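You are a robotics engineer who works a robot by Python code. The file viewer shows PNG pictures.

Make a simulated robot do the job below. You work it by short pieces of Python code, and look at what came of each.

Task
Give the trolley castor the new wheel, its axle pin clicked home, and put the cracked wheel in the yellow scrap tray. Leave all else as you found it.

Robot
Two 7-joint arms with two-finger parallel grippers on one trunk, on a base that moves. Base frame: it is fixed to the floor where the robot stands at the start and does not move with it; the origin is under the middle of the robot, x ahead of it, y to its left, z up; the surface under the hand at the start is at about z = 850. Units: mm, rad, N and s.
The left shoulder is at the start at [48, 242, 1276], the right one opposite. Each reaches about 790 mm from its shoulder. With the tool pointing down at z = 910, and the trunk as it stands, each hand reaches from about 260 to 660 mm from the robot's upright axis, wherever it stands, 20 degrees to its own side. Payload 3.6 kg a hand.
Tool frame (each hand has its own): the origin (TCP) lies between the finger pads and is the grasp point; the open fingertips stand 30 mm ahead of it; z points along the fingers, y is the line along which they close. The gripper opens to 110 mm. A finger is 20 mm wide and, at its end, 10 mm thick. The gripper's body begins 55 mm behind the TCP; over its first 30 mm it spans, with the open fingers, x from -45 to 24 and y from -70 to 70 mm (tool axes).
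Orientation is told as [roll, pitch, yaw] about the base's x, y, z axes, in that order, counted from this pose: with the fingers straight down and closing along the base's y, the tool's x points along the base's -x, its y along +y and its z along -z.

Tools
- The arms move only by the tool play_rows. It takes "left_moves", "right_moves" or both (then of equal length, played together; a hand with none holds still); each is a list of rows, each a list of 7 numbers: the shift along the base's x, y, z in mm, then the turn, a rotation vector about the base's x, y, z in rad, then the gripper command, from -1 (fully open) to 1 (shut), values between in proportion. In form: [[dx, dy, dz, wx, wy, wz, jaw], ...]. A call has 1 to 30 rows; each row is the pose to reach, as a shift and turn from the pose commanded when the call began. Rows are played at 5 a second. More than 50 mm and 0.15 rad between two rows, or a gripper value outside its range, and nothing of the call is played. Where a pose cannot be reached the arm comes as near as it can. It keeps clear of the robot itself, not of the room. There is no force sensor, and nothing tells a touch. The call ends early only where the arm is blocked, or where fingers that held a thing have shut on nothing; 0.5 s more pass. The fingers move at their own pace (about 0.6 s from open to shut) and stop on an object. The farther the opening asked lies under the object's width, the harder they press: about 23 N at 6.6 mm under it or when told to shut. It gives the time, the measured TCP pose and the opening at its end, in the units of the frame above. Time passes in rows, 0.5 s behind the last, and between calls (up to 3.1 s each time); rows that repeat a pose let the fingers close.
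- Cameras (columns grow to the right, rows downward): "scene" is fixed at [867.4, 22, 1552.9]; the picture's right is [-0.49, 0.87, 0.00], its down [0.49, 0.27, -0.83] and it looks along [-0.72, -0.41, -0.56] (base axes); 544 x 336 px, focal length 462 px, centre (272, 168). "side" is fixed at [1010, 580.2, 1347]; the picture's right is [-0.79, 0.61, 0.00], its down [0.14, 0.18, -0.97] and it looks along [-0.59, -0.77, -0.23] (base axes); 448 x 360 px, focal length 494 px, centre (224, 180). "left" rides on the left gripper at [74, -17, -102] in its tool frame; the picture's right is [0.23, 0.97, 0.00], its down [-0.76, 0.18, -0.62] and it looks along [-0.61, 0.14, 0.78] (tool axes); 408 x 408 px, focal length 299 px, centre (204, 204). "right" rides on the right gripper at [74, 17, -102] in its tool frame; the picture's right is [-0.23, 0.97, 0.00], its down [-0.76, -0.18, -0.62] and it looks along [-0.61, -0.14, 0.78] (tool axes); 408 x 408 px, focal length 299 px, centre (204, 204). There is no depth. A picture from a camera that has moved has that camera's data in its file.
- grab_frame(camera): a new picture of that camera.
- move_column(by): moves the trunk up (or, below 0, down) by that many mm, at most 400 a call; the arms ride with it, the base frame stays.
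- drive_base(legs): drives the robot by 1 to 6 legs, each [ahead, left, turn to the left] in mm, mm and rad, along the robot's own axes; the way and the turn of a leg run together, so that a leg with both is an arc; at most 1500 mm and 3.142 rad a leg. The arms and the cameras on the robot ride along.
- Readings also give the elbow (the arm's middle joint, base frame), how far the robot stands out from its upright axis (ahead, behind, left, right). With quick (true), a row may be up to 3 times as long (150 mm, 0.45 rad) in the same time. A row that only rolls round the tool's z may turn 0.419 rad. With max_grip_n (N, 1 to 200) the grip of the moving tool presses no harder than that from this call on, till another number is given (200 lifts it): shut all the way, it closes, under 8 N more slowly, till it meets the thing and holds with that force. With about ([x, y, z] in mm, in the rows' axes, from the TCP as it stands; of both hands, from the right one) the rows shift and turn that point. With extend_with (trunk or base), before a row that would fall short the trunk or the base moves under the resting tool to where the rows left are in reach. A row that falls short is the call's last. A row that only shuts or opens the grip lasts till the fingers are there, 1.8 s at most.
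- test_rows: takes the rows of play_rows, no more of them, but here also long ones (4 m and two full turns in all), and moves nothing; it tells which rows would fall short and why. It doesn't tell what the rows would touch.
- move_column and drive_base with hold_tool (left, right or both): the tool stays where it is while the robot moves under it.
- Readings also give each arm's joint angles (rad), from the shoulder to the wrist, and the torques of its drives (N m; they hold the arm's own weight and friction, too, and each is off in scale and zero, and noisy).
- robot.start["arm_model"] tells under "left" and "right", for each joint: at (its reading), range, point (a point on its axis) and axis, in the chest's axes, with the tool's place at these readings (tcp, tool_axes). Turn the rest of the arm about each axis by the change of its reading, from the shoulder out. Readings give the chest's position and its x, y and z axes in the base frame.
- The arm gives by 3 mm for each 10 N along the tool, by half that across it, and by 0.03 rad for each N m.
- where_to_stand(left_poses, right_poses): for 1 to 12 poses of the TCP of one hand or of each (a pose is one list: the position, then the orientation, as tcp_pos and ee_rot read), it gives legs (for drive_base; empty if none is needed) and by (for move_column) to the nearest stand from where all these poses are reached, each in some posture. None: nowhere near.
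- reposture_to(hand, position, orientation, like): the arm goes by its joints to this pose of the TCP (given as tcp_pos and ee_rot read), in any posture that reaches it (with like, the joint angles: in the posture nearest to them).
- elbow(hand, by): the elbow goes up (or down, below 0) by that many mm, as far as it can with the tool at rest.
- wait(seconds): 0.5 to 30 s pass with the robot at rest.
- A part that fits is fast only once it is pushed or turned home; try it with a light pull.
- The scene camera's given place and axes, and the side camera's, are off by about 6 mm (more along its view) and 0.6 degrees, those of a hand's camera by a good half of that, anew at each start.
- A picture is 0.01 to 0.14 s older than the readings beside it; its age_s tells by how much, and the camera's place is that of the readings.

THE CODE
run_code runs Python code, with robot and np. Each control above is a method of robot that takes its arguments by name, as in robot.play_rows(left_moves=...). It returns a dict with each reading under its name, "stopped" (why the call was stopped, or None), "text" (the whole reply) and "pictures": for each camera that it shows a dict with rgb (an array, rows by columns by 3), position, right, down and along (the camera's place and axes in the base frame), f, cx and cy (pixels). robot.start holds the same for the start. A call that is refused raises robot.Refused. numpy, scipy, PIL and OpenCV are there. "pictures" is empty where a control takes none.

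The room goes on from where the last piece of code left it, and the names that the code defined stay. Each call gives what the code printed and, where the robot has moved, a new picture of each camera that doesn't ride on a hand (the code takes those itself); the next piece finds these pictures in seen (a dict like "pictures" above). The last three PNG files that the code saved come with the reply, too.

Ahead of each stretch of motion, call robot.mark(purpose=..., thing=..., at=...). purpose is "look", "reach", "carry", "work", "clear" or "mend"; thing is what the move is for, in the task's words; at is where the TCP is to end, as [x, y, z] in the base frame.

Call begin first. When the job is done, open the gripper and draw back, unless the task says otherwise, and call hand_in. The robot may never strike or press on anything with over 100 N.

Request:
begin()

```text
The code runs in /workdir/runs/start0.
time: 0.0
left_tcp_pos: [348.3, -2.0, 1148.5]
left_ee_rot: [0.001, -0.001, 0.0]
left_gripper_width: 110.0
left_joint angles: [1.904, 0.241, -1.62, 1.925, 2.375, -1.81, 2.238]
left_joint torques: [14.7, 1.31, 5.2, -1.55, 0.06, 0.18, 0.16]
left_elbow: [344.4, 285.1, 1354.6]
right_tcp_pos: [366.6, -453.1, 1106.7]
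right_ee_rot: [-0.001, 0.001, 0.001]
right_gripper_width: 109.9
right_joint angles: [0.838, 1.477, -0.642, 1.962, 2.278, -2.114, 1.175]
right_joint torques: [9.99, 7.39, 6.07, 0.71, -0.03, 0.0, 0.0]
right_elbow: [97.9, -553.1, 1256.7]
trunk travel left (down, up): [-391.0, 372.0]
robot x, y, heading: [-3.9, 0.0, 0.001]
stands out: [424.0, 275.0, 341.0, 616.0]
chest position: [28.4, -0.4, 1276.6]
chest axes: [[0.9969, 0.0, -0.0788], [0.0, 1.0, 0.0002], [0.0788, -0.0002, 0.9969]]
at 0 s; pictures: scene, side
```

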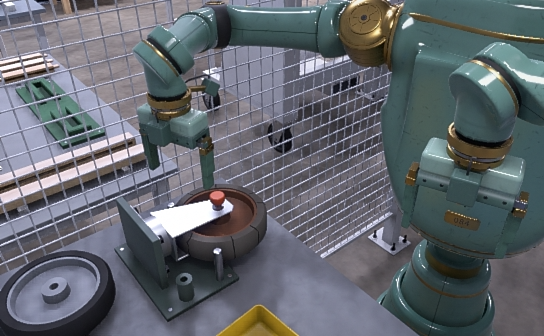

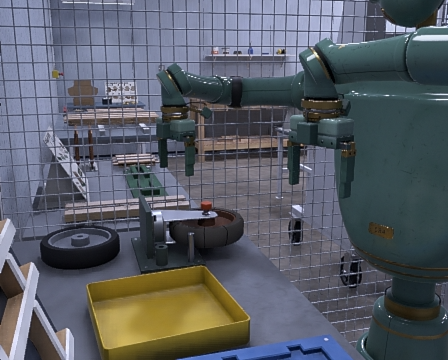

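```python
from PIL import Image
import json
print(robot.start.keys())
print(robot.start['text'])
print(robot.start['arm_model'])
P={}
for c in ['scene','side','left','right']:
    r=robot.grab_frame(camera=c)
    p=r['pictures'][c]; P[c]=p
    print(c,{k:v for k,v in p.items() if k!='rgb'})
def save(p,name,s=3,box=None):
    im=Image.fromarray(np.asarray(p['rgb']).astype(np.uint8))
    if box: im=im.crop(box)
    im=im.resize((im.width*s,im.height*s),Image.LANCZOS); im.save(name)
save(P['scene'],'a.png',3); save(P['left'],'b.png',2); save(P['right'],'c.png',2)
```

```text
dict_keys(['stopped', 'text', 'time', 'left_tcp_pos', 'left_ee_rot', 'left_gripper_width', 'left_joint angles', 'left_joint torques', 'left_elbow', 'right_tcp_pos', 'right_ee_rot', 'right_gripper_width', 'right_joint angles', 'right_joint torques', 'right_elbow', 'trunk travel left (down, up)', 'robot x, y, heading', 'stands out', 'chest position', 'chest axes', 'pictures', 'arm_model'])
time: 0.0
left_tcp_pos: [348.3, -2.0, 1148.5]
left_ee_rot: [0.001, -0.001, 0.0]
left_gripper_width: 110.0
left_joint angles: [1.904, 0.241, -1.62, 1.925, 2.375, -1.81, 2.238]
left_joint torques: [14.7, 1.31, 5.2, -1.55, 0.06, 0.18, 0.16]
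left_elbow: [344.4, 285.1, 1354.6]
right_tcp_pos: [366.6, -453.1, 1106.7]
right_ee_rot: [-0.001, 0.001, 0.001]
right_gripper_width: 109.9
right_joint angles: [0.838, 1.477, -0.642, 1.962, 2.278, -2.114, 1.175]
right_joint torques: [9.99, 7.39, 6.07, 0.71, -0.03, 0.0, 0.0]
right_elbow: [97.9, -553.1, 1256.7]
trunk travel left (down, up): [-391.0, 372.0]
robot x, y, heading: [-3.9, 0.0, 0.001]
stands out: [424.0, 275.0, 341.0, 616.0]
chest position: [28.4, -0.4, 1276.6]
chest axes: [[0.9969, 0.0, -0.0788], [0.0, 1.0, 0.0002], [0.0788, -0.0002, 0.9969]]
{'left': {'at': [1.90468, 0.23998, -1.61879, 1.92457, 2.37557, -1.8106, 2.23804], 'range': [[-1.15192, 2.96706], [-0.40143, 2.56563], [-2.56563, 2.56563], [0.03491, 2.51327], [-2.86234, 2.86234], [-2.86234, 2.86234], [-3.00197, 3.00197]], 'point': [[19.5, 173.9, 0.2], [19.5, 242.0, 0.2], [105.4, 264.2, 30.0], [312.7, 287.9, 100.6], [331.7, 193.1, 102.3], [313.6, -1.3, 86.7], [317.9, -1.3, 31.8]], 'axis': [[0.0, -1.0, 0.0002], [-0.3281, 0.0002, 0.9446], [-0.9176, -0.2378, -0.3187], [0.317, 0.0465, -0.9473], [0.0927, 0.9925, 0.0797], [-0.7181, 0.5353, 0.4447], [-0.0791, 0.0, 0.9969]], 'slides': [False, False, False, False, False, False, False], 'tcp': [328.6, -1.3, -102.7], 'tool_axes': [[-0.9969, -0.0008, -0.0791], [-0.0008, 1.0, -0.0001], [0.0791, 0.0, -0.9969]]}, 'right': {'at': [0.83846, 1.4762, -0.64158, 1.9614, 2.27696, -2.11394, 1.17478], 'range': [[-1.15192, 2.96706], [-0.40143, 2.56563], [-2.56563, 2.56563], [0.03491, 2.51327], [-2.86234, 2.86234], [-2.86234, 2.86234], [-3.00197, 3.00197]], 'point': [[19.5, -173.4, 0.3], [19.5, -241.4, 0.3], [26.0, -334.6, -5.6], [69.9, -550.4, -13.6], [163.6, -536.9, 6.0], [335.6, -452.4, 46.4], [339.9, -452.4, -8.4]], 'axis': [[0.0, -1.0, 0.0002], [-0.6683, -0.0001, -0.7439], [0.0703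, -0.9955, -0.063], [-0.1932, -0.0755, 0.9782], [0.8781, 0.4314, 0.2068], [0.8361, -0.3341, -0.435], [0.079, -0.0014, -0.9969]], 'slides': [False, False, False, False, False, False, False], 'tcp': [350.6, -452.6, -143.0], 'tool_axes': [[-0.9969, -0.0009, -0.079], [-0.0007, 1.0, -0.0015], [0.079, -0.0014, -0.9969]]}}
scene {'position': array([ 867.4,   22. , 1552.9]), 'right': array([-0.4895,  0.872 ,  0.    ]), 'down': array([ 0.4851,  0.2723, -0.831 ]), 'along': array([-0.7246, -0.4068, -0.5563]), 'f': 461.6, 'cx': 272.0, 'cy': 168.0, 'age_s': 0.042}
side {'position': array([1010. ,  580.2, 1347. ]), 'right': array([-0.7935,  0.6085,  0.    ]), 'down': array([ 0.1399,  0.1824, -0.9732]), 'along': array([-0.5922, -0.7723, -0.2298]), 'f': 494.5, 'cx': 224.0, 'cy': 180.0, 'age_s': 0.047}
left {'position': array([ 274.6,  -20.1, 1249.8]), 'right': array([-2.272e-01,  9.739e-01,  3.000e-04]), 'down': array([0.7621, 0.1776, 0.6226]), 'along': array([ 0.6063,  0.1417, -0.7825]), 'f': 298.8, 'cx': 204.0, 'cy': 204.0, 'age_s': 0.037}
right {'position': array([ 292.9, -435. , 1207.2]), 'right': array([ 2.258e-01,  9.741e-01, -6.000e-04]), 'down': array([ 0.7626, -0.1764,  0.6223]), 'along': array([ 0.6062, -0.1409, -0.7827]), 'f': 298.8, 'cx': 204.0, 'cy': 204.0, 'age_s': 0.054}
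at 0 s; pictures: a.png, b.png, c.png
```

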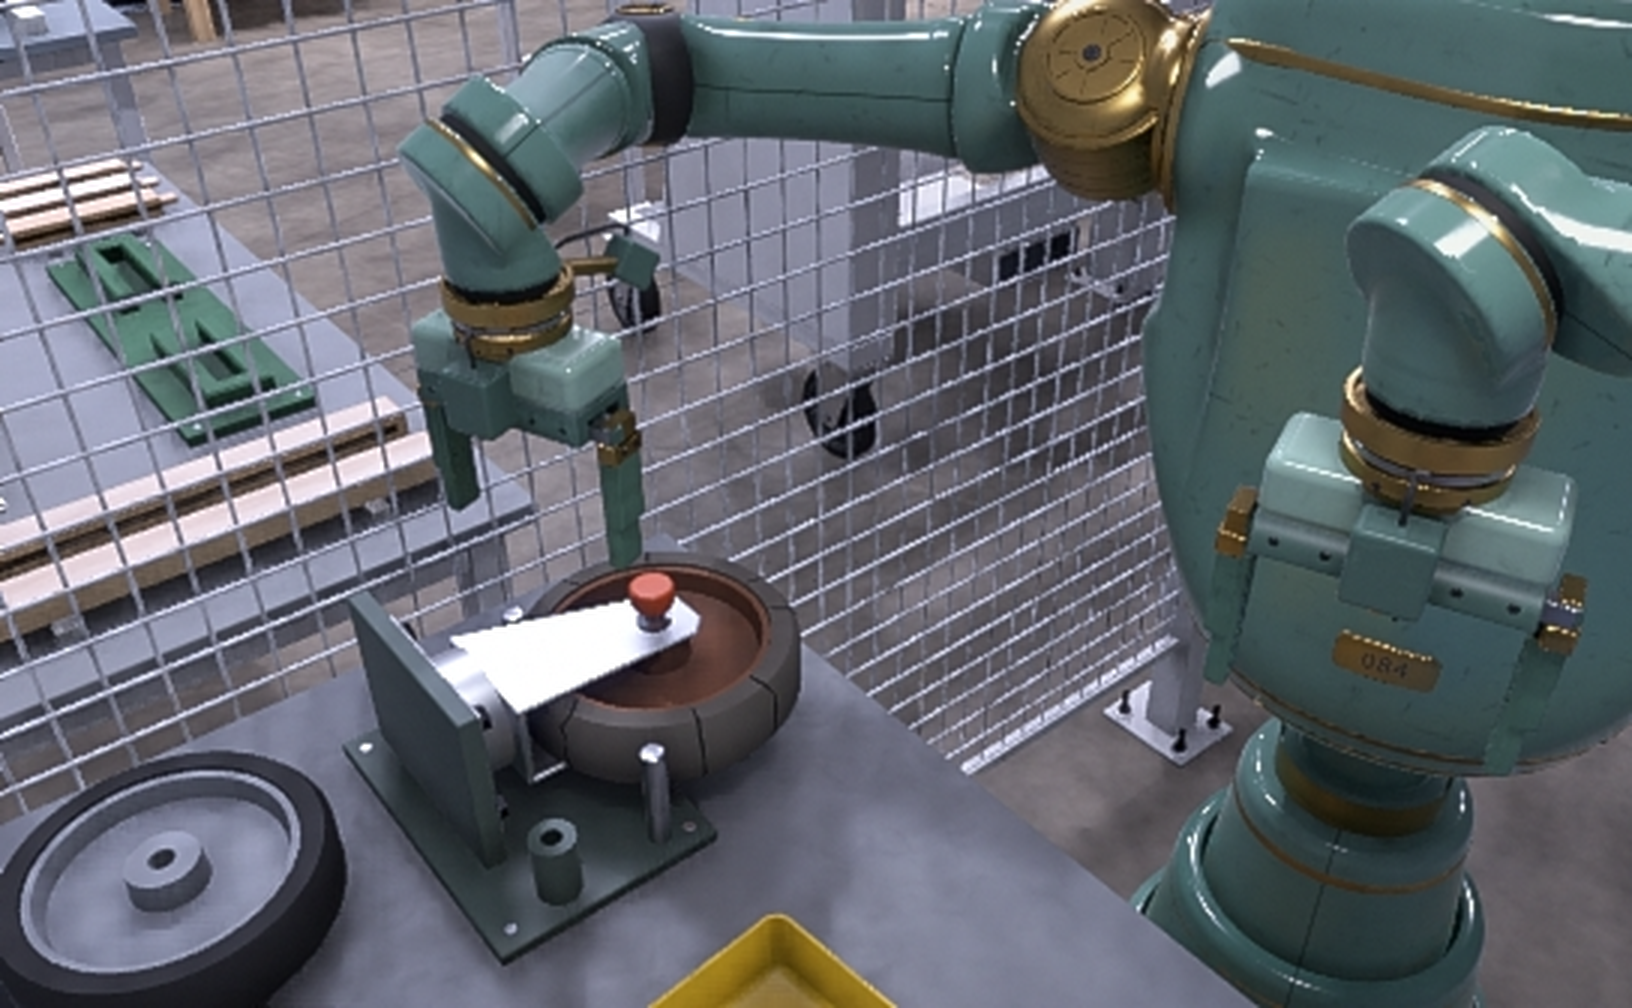

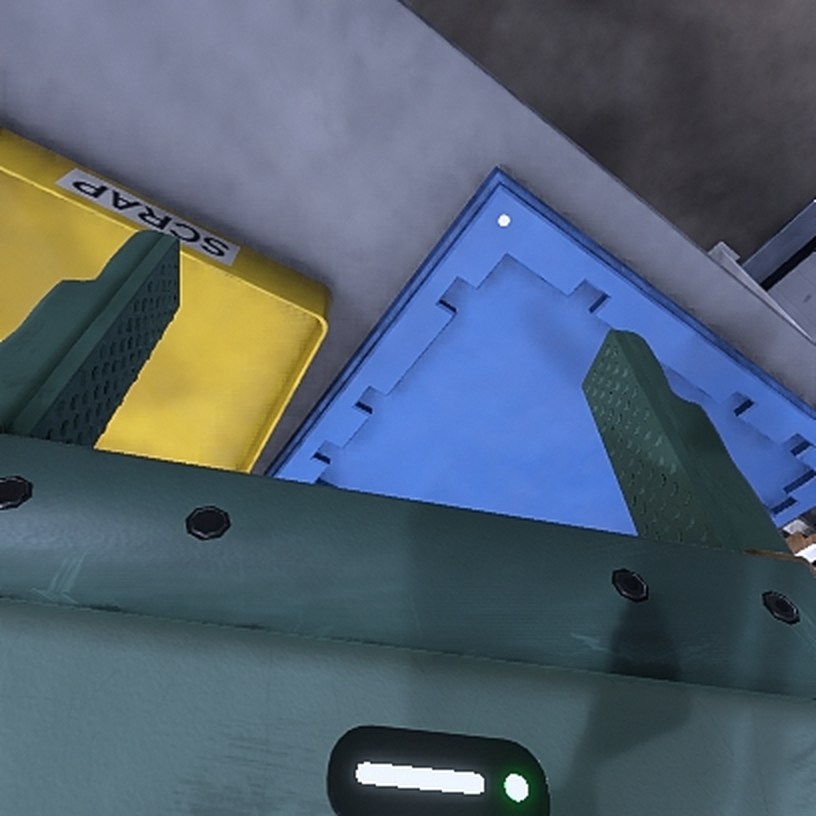

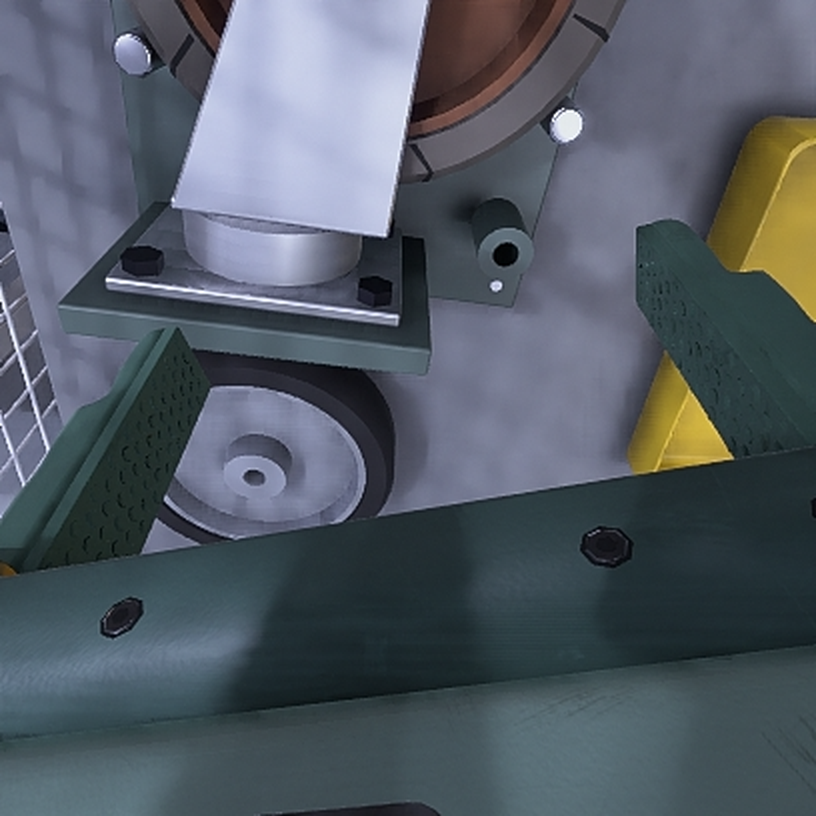

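```python
def avg(c,n=6):
    ps=[robot.grab_frame(camera=c)['pictures'][c] for _ in range(n)]
    p=dict(ps[-1]); p['rgb']=np.mean([q['rgb'].astype(float) for q in ps],0).round().astype(np.uint8); return p
for c in P: P[c]=avg(c)
P0=dict(P)
save(P['scene'],'a.png',8,(100,170,280,330)); save(P['side'],'b.png',10,(120,180,260,290)); save(P['side'],'c.png',3)
```

```text
at 0 s; pictures: a.png, b.png, c.png
```

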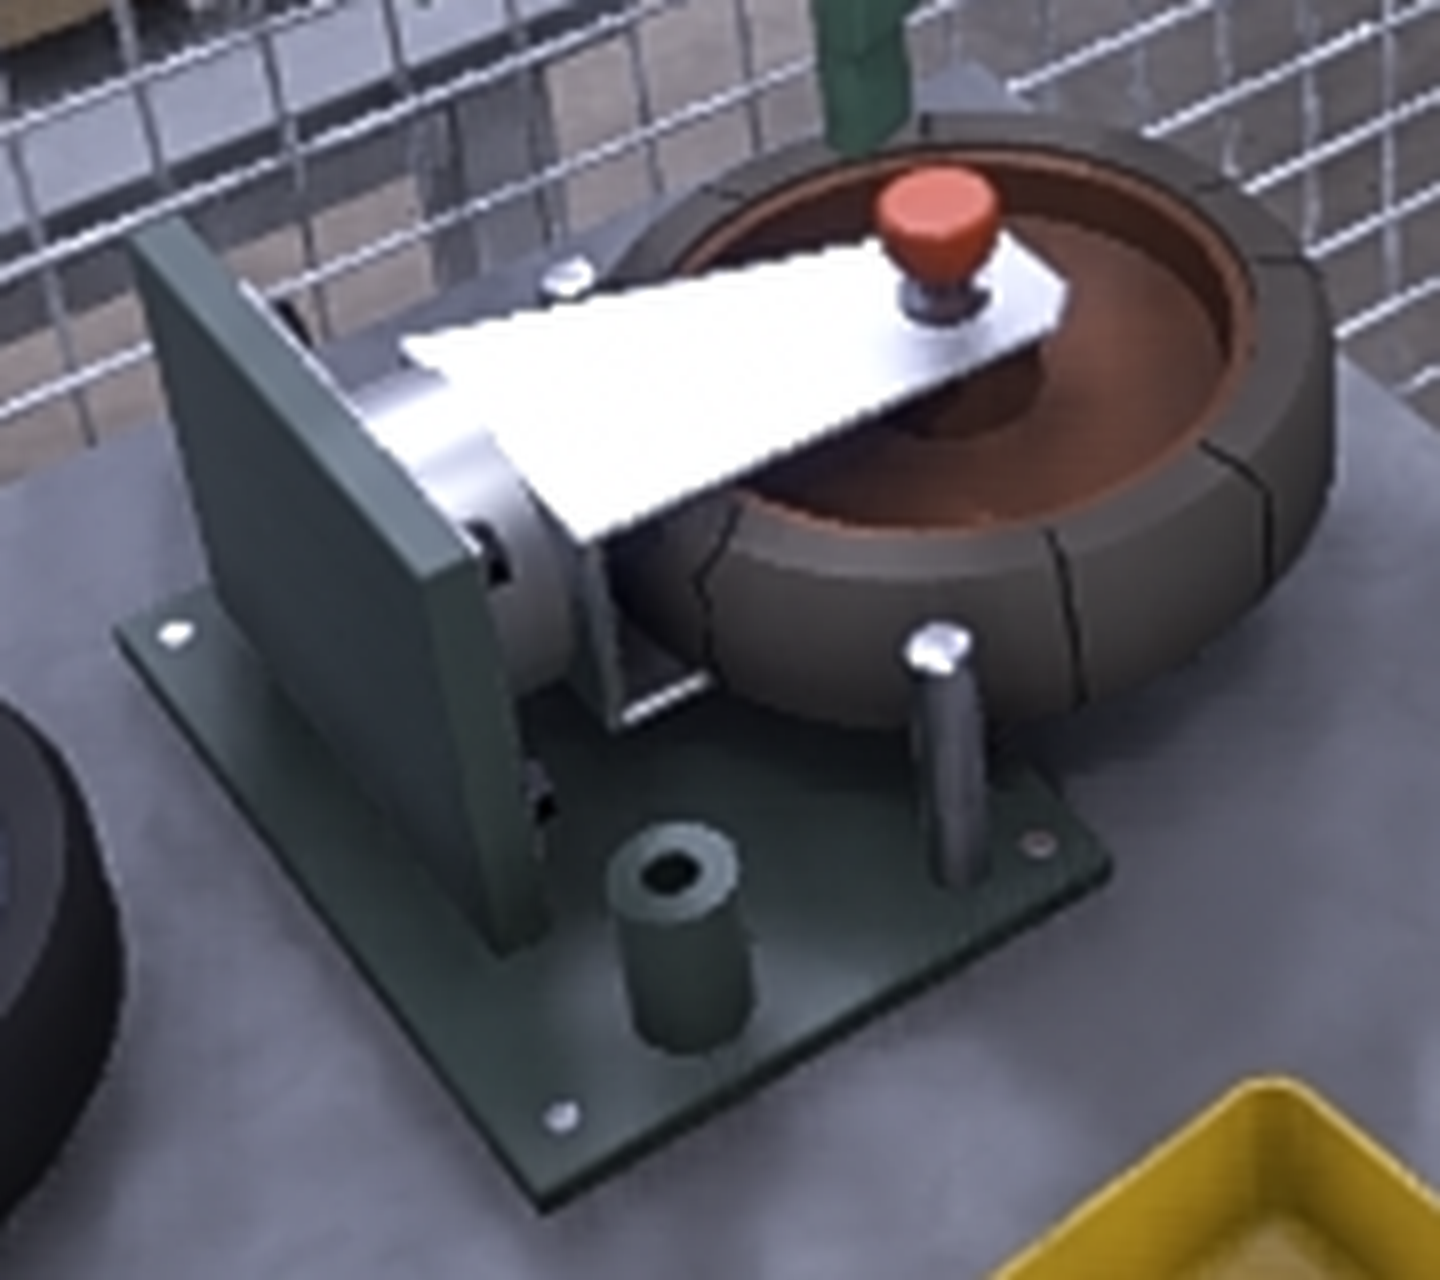

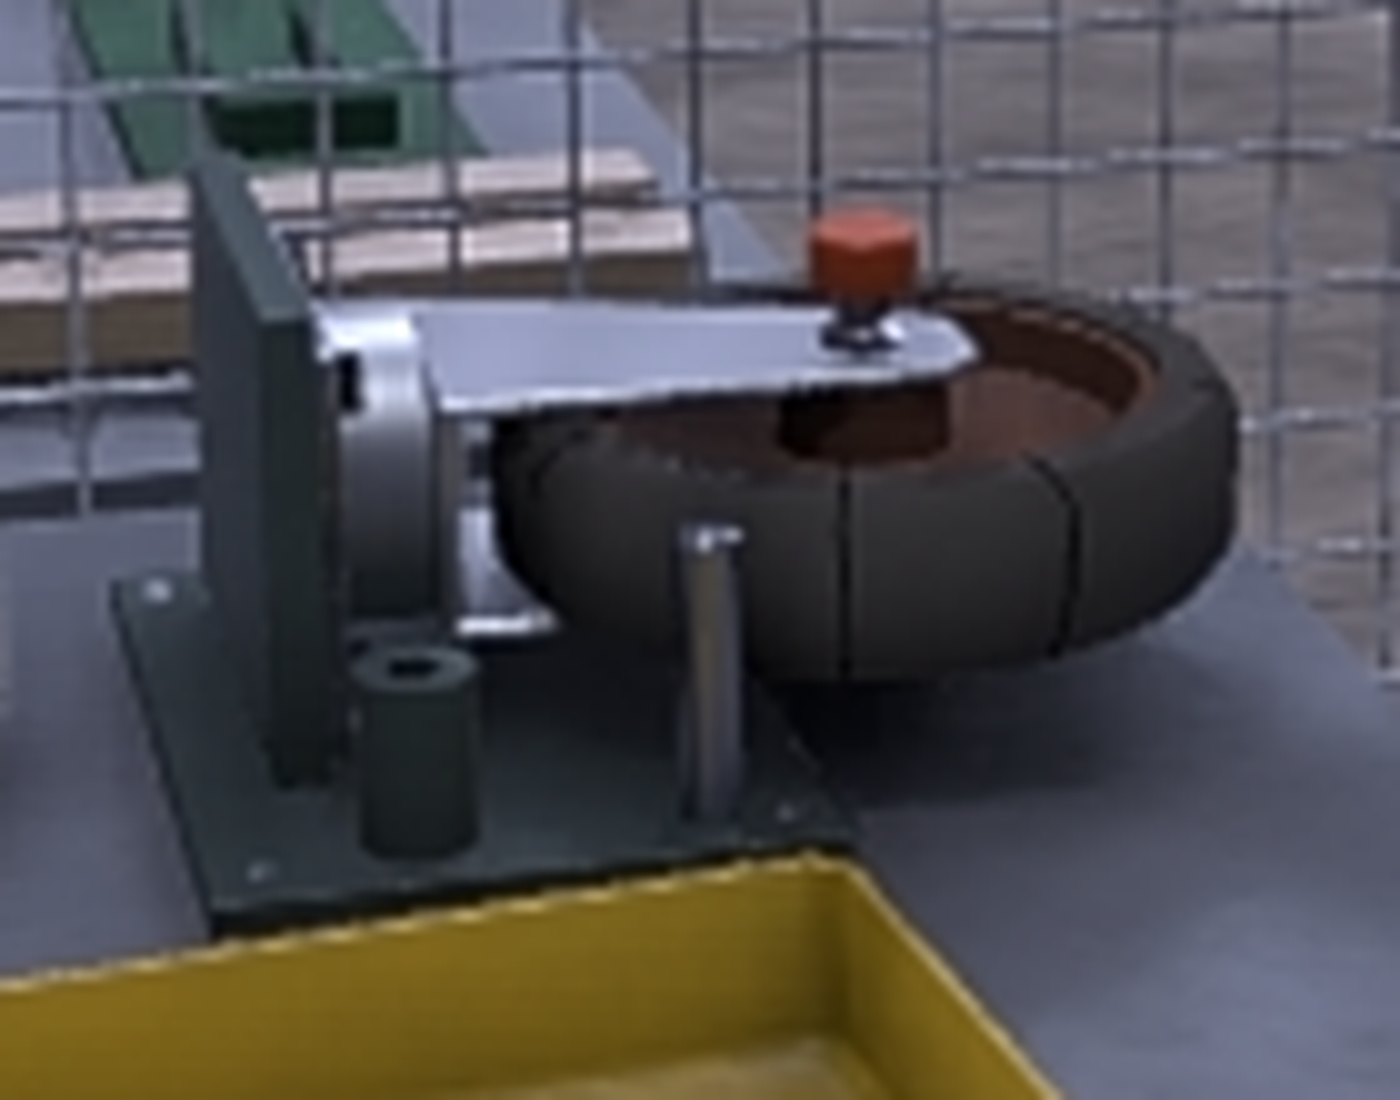

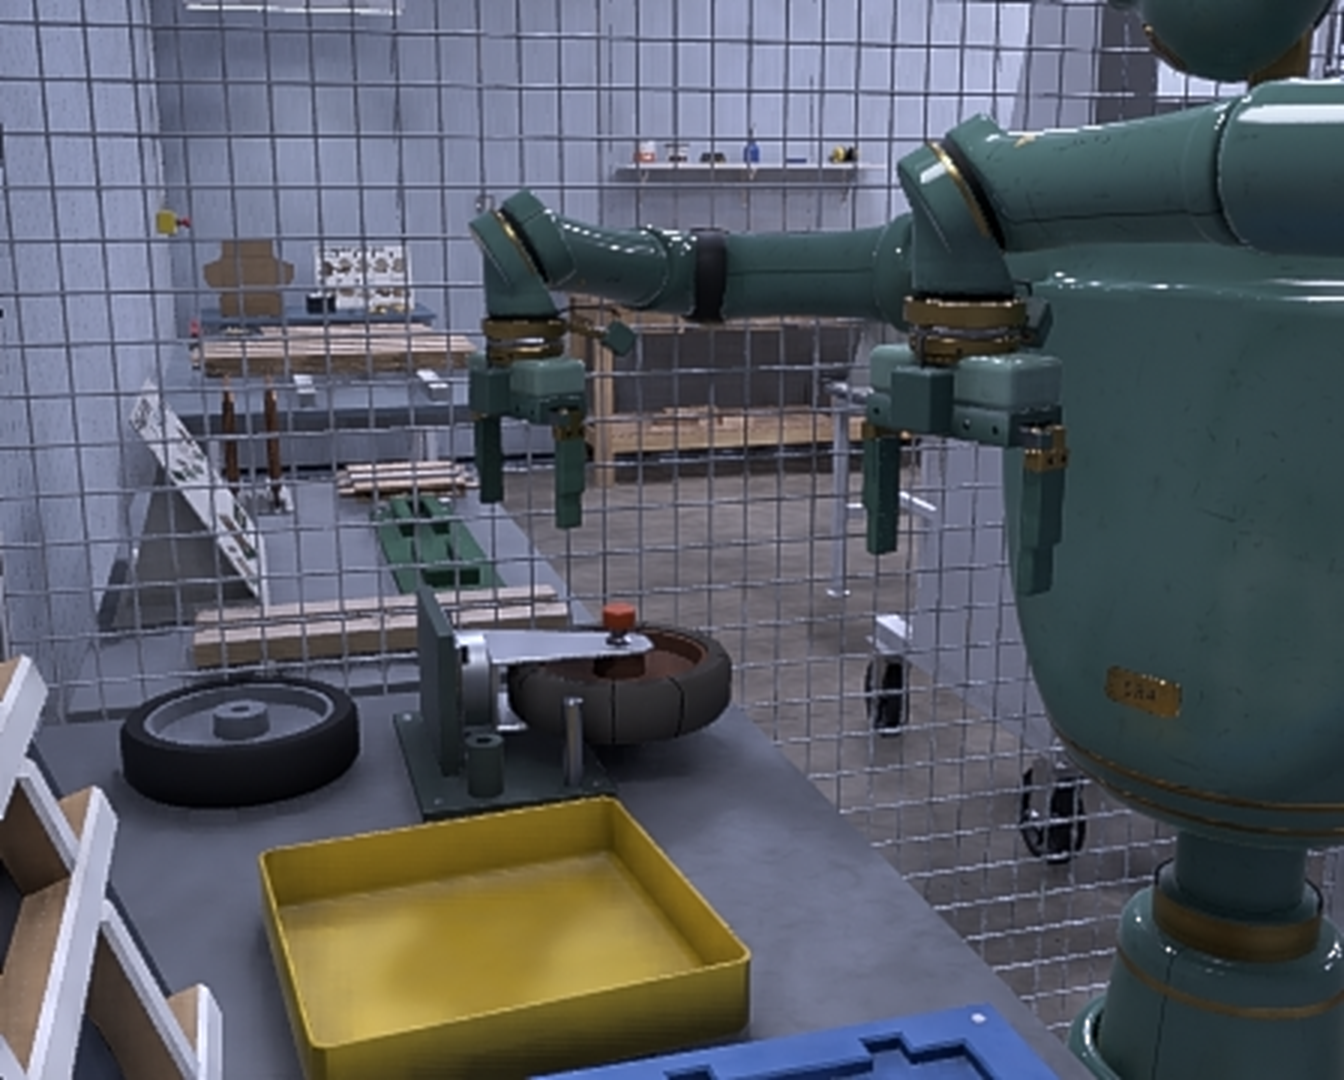

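```python
save(P['right'],'a.png',5,(20,0,340,290)); save(P['scene'],'b.png',10,(0,236,130,336)); save(P['side'],'c.png',12,(30,210,140,280))
```

```text
at 0 s; pictures: a.png, b.png, c.png
```

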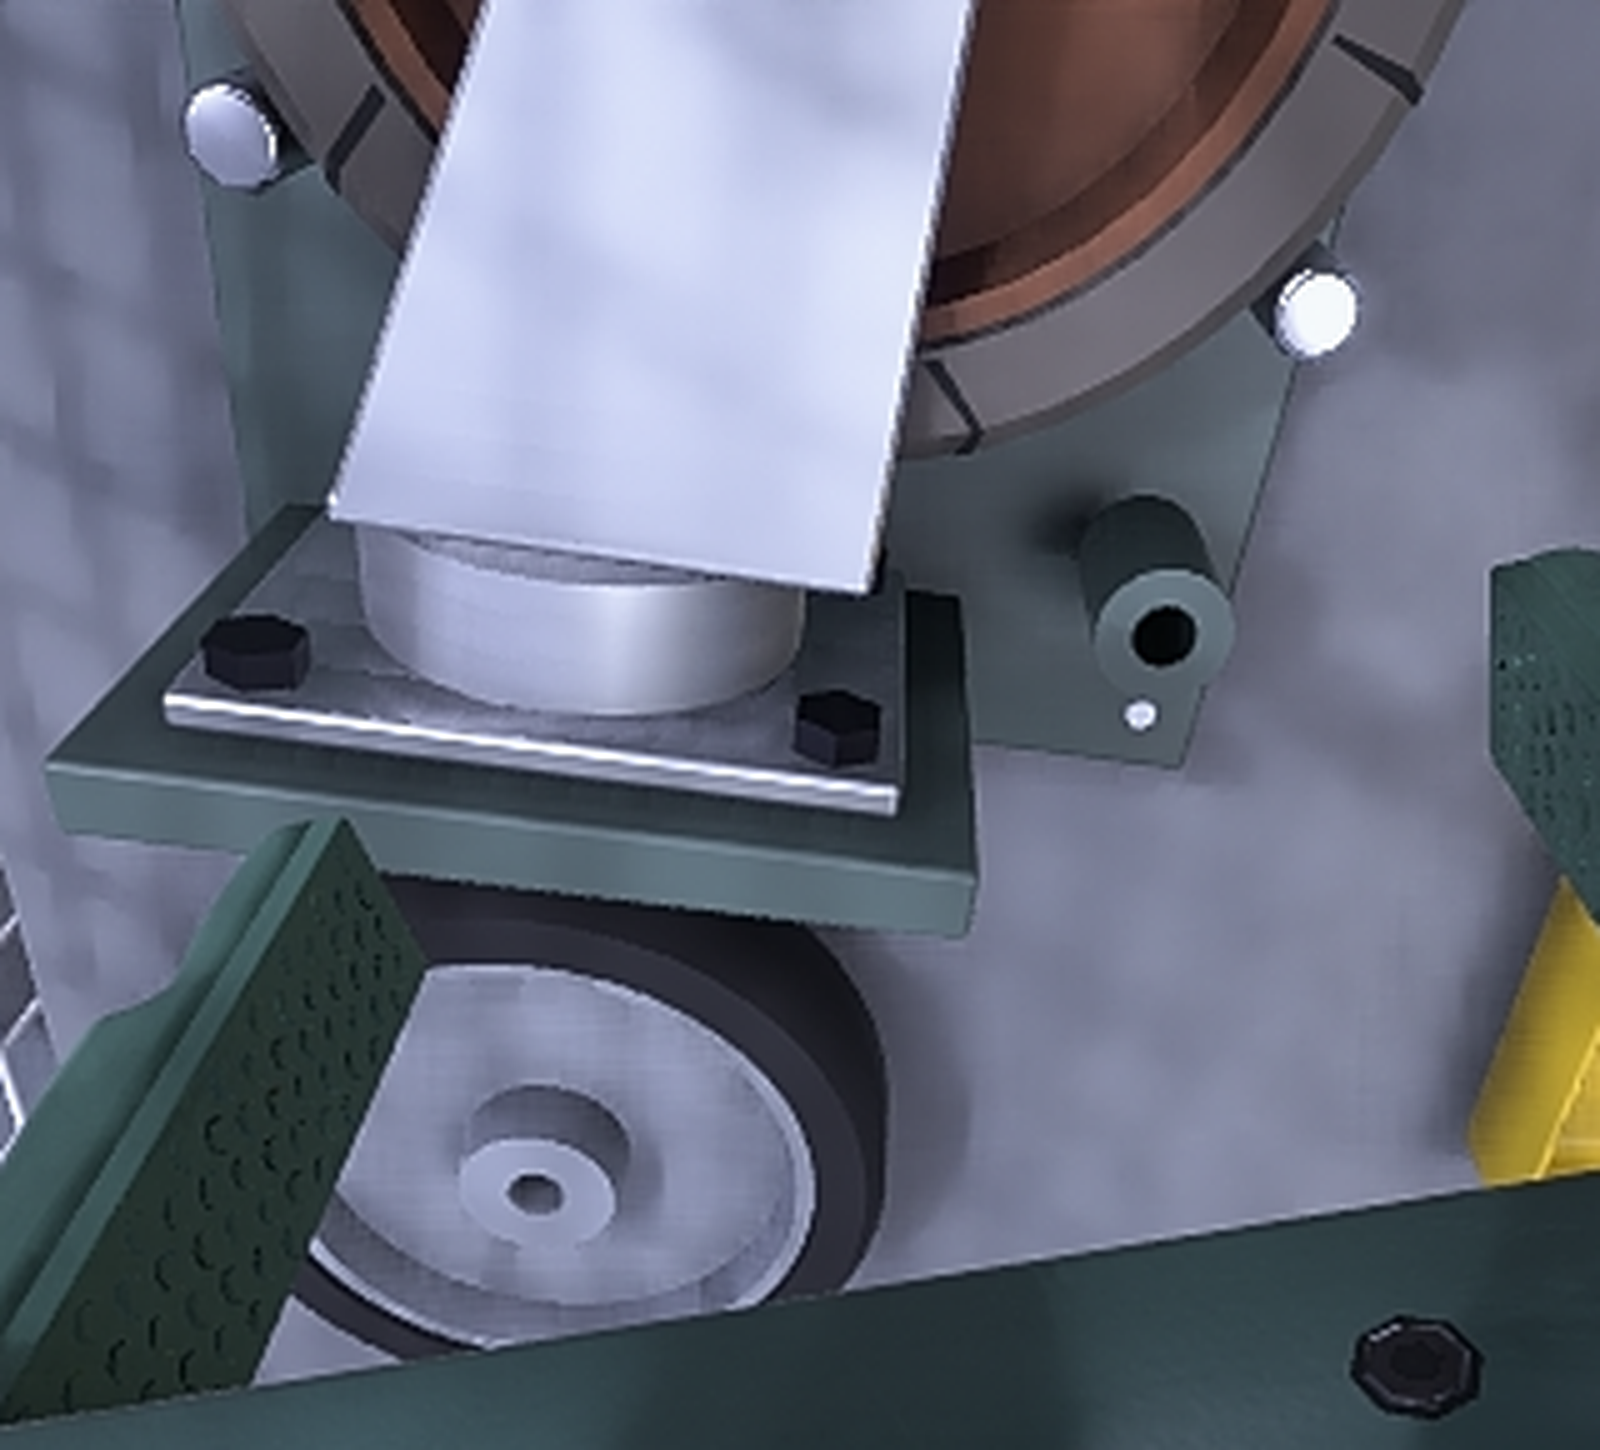

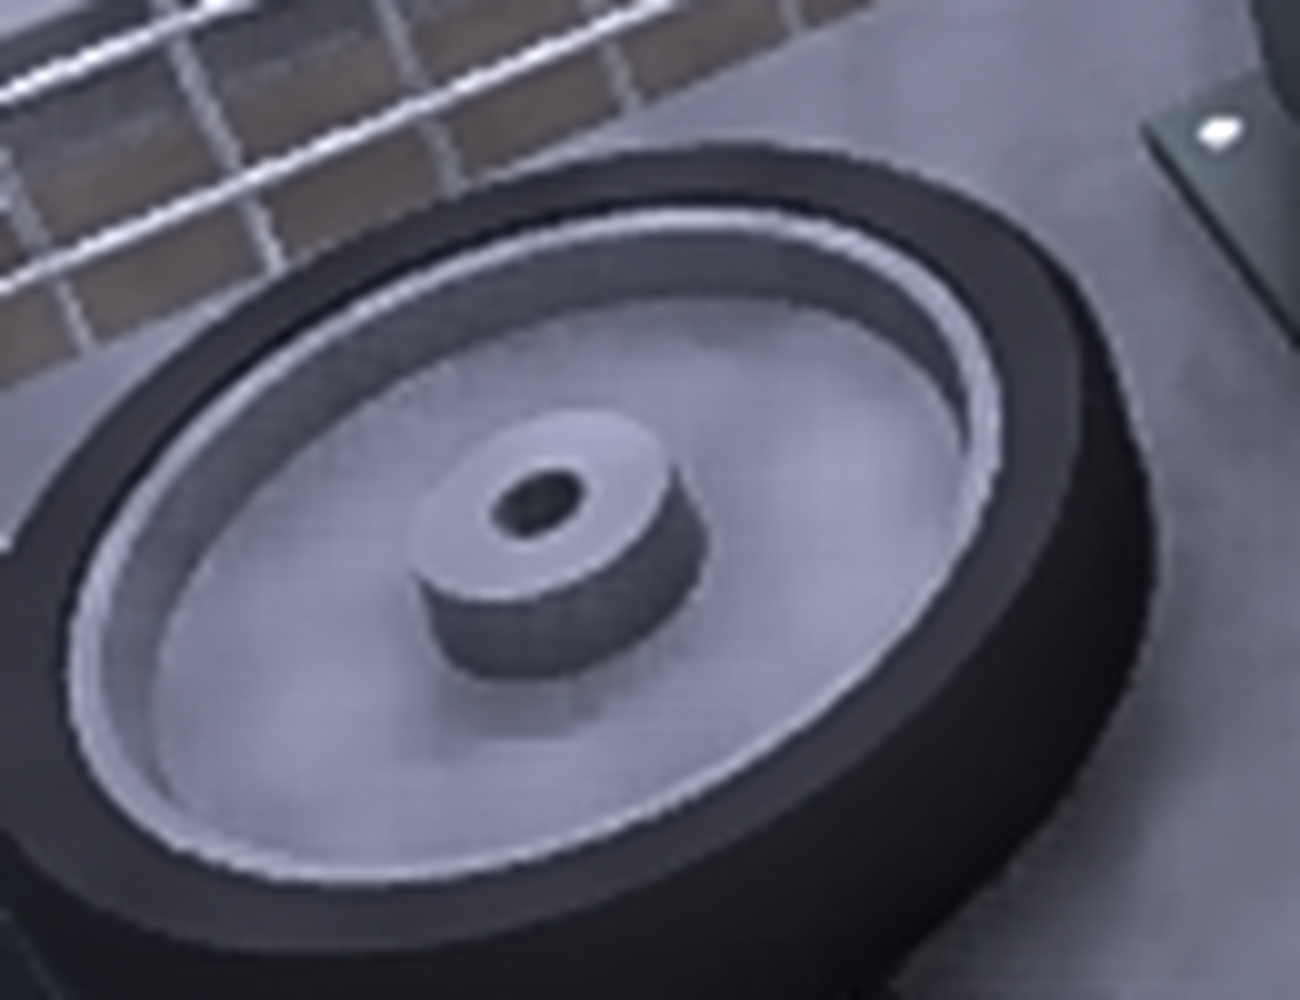

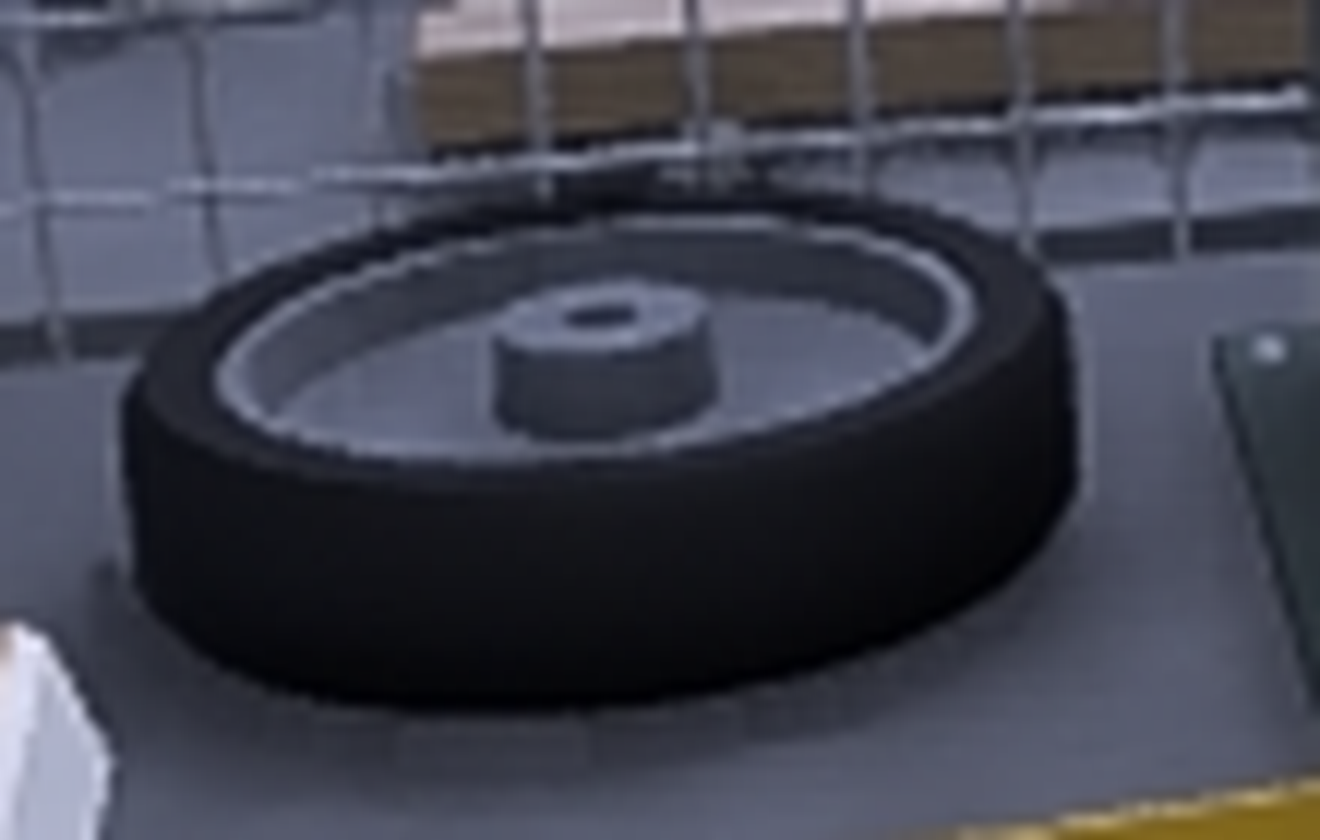

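```python
from scipy.spatial.transform import Rotation as Rot
from scipy.optimize import least_squares
np.set_printoptions(precision=2,suppress=True,linewidth=150)
def camR(p): return np.array([p['right'],p['down'],p['along']]).T
def ray(p,u,v):
    d=camR(p)@np.array([(u-p['cx'])/p['f'],(v-p['cy'])/p['f'],1]); return d/np.linalg.norm(d)
def proj(p,X):
    q=(np.asarray(X,float)-p['position'])@camR(p); return np.stack([p['cx']+p['f']*q[...,0]/q[...,2],p['cy']+p['f']*q[...,1]/q[...,2]],-1)
def onz(p,u,v,z):
    d=ray(p,u,v); return p['position']+d*(z-p['position'][2])/d[2]
def tri(obs):
    A=np.zeros((3,3));b=np.zeros(3)
    for p,uv in obs:
        d=ray(p,*uv);M=np.eye(3)-np.outer(d,d);A+=M;b+=M@p['position']
    X=np.linalg.solve(A,b); return X,[proj(p,X)-uv for p,uv in obs]
sc=lambda x,y:('scene',(100+x/8,170+y/8)); sd=lambda x,y:('side',(120+x/10,180+y/10)); rt=lambda x,y:('right',(20+x/5,y/5))
OBS={
'pin':[sc(937,203),sd(862,228)],
'postL':[sc(939,648),sd(712,535),rt(1317,313)],
'postR':[sc(568,275),rt(231,136)],
'holder':[sc(673,872),sd(413,666),rt(1164,636)],
'screwFL':[sc(563,1115),sd(260,868),rt(1140,715)],
'screwFR':[sc(176,632),sd(156,590)],
'screwNL':[sc(1037,843),sd(787,810)],
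'forkL':[sc(582,541),sd(440,412),rt(868,592)],
'forkR':[sc(400,342),sd(408,310),rt(331,517)],
'plateFL':[sc(424,580),sd(262,320),rt(967,937)],
'plateNL':[sc(474,556),sd(308,316),rt(977,878)],
'plateNR':[sc(178,215),rt(46,765)],
'plateFR':[sc(128,236),rt(53,829)],
'baseFL':[sc(541,1195),sd(213,912),rt(1184,768)],
'hub':[('scene',(53.8,236+50.3)),('side',(30+602/12,210+316/12)),rt(536,1193)],
'trayNR':[sc(1268,1080),sd(825,857)],
}
for k,o in OBS.items():
    X,e=tri([(P[c],np.array(uv)) for c,uv in o]); print(k,X,np.ravel(e))
save(P['scene'],'a.png',10,(120,90,240,200)); save(P['side'],'b.png',8,(145,100,365,210)); save(P['scene'],'c.png',8,(390,150,544,280))
```

```text
pin [ 286.07 -433.49  994.58] [-1.81  1.78  1.58 -1.07]
postL [ 368.23 -382.74  939.45] [-3.15  0.75  1.64 -0.2   2.67 -1.32]
postR [ 303.26 -542.29  947.12] [-1.19 -0.37  2.3  -2.54]
holder [ 434.22 -413.45  910.58] [-3.36  0.57  2.25  0.06  1.58  0.28]
screwFL [ 474.94 -419.04  866.25] [-3.42  0.6   2.34  0.12  1.31  0.3 ]
screwFR [ 408.24 -600.48  872.76] [-2.24  1.8   1.88 -0.83]
screwNL [ 360.38 -361.98  874.28] [-2.01  1.95  1.87 -1.09]
forkL [ 393.22 -466.66  954.83] [-3.08  1.01  2.25 -0.34  1.27  0.37]
forkR [ 357.53 -551.16  956.24] [-1.59  0.89  0.67 -0.73  1.1  -1.85]
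plateFL [ 446.47 -461.18  989.31] [-2.92  0.58  2.21  0.15  1.    1.1 ]
plateNL [ 435.16 -457.08  989.1 ] [-3.07  0.62  2.47  0.2   0.94  1.58]
plateNR [ 375.07 -597.31  993.95] [-0.35 -0.26  0.91 -0.64]
plateFR [ 386.31 -603.63  992.81] [-0.47 -0.36  1.19 -0.85]
baseFL [ 493.42 -409.92  863.51] [-3.25  0.89  2.11 -0.12  1.18 -0.08]
hub [ 562.08 -608.34  908.71] [-2.76  0.72  2.17  0.32  0.27  0.94]
trayNR [ 421.01 -259.28  912.17] [-2.06  2.07  1.91 -1.11]
at 0 s; pictures: a.png, b.png, c.png
```

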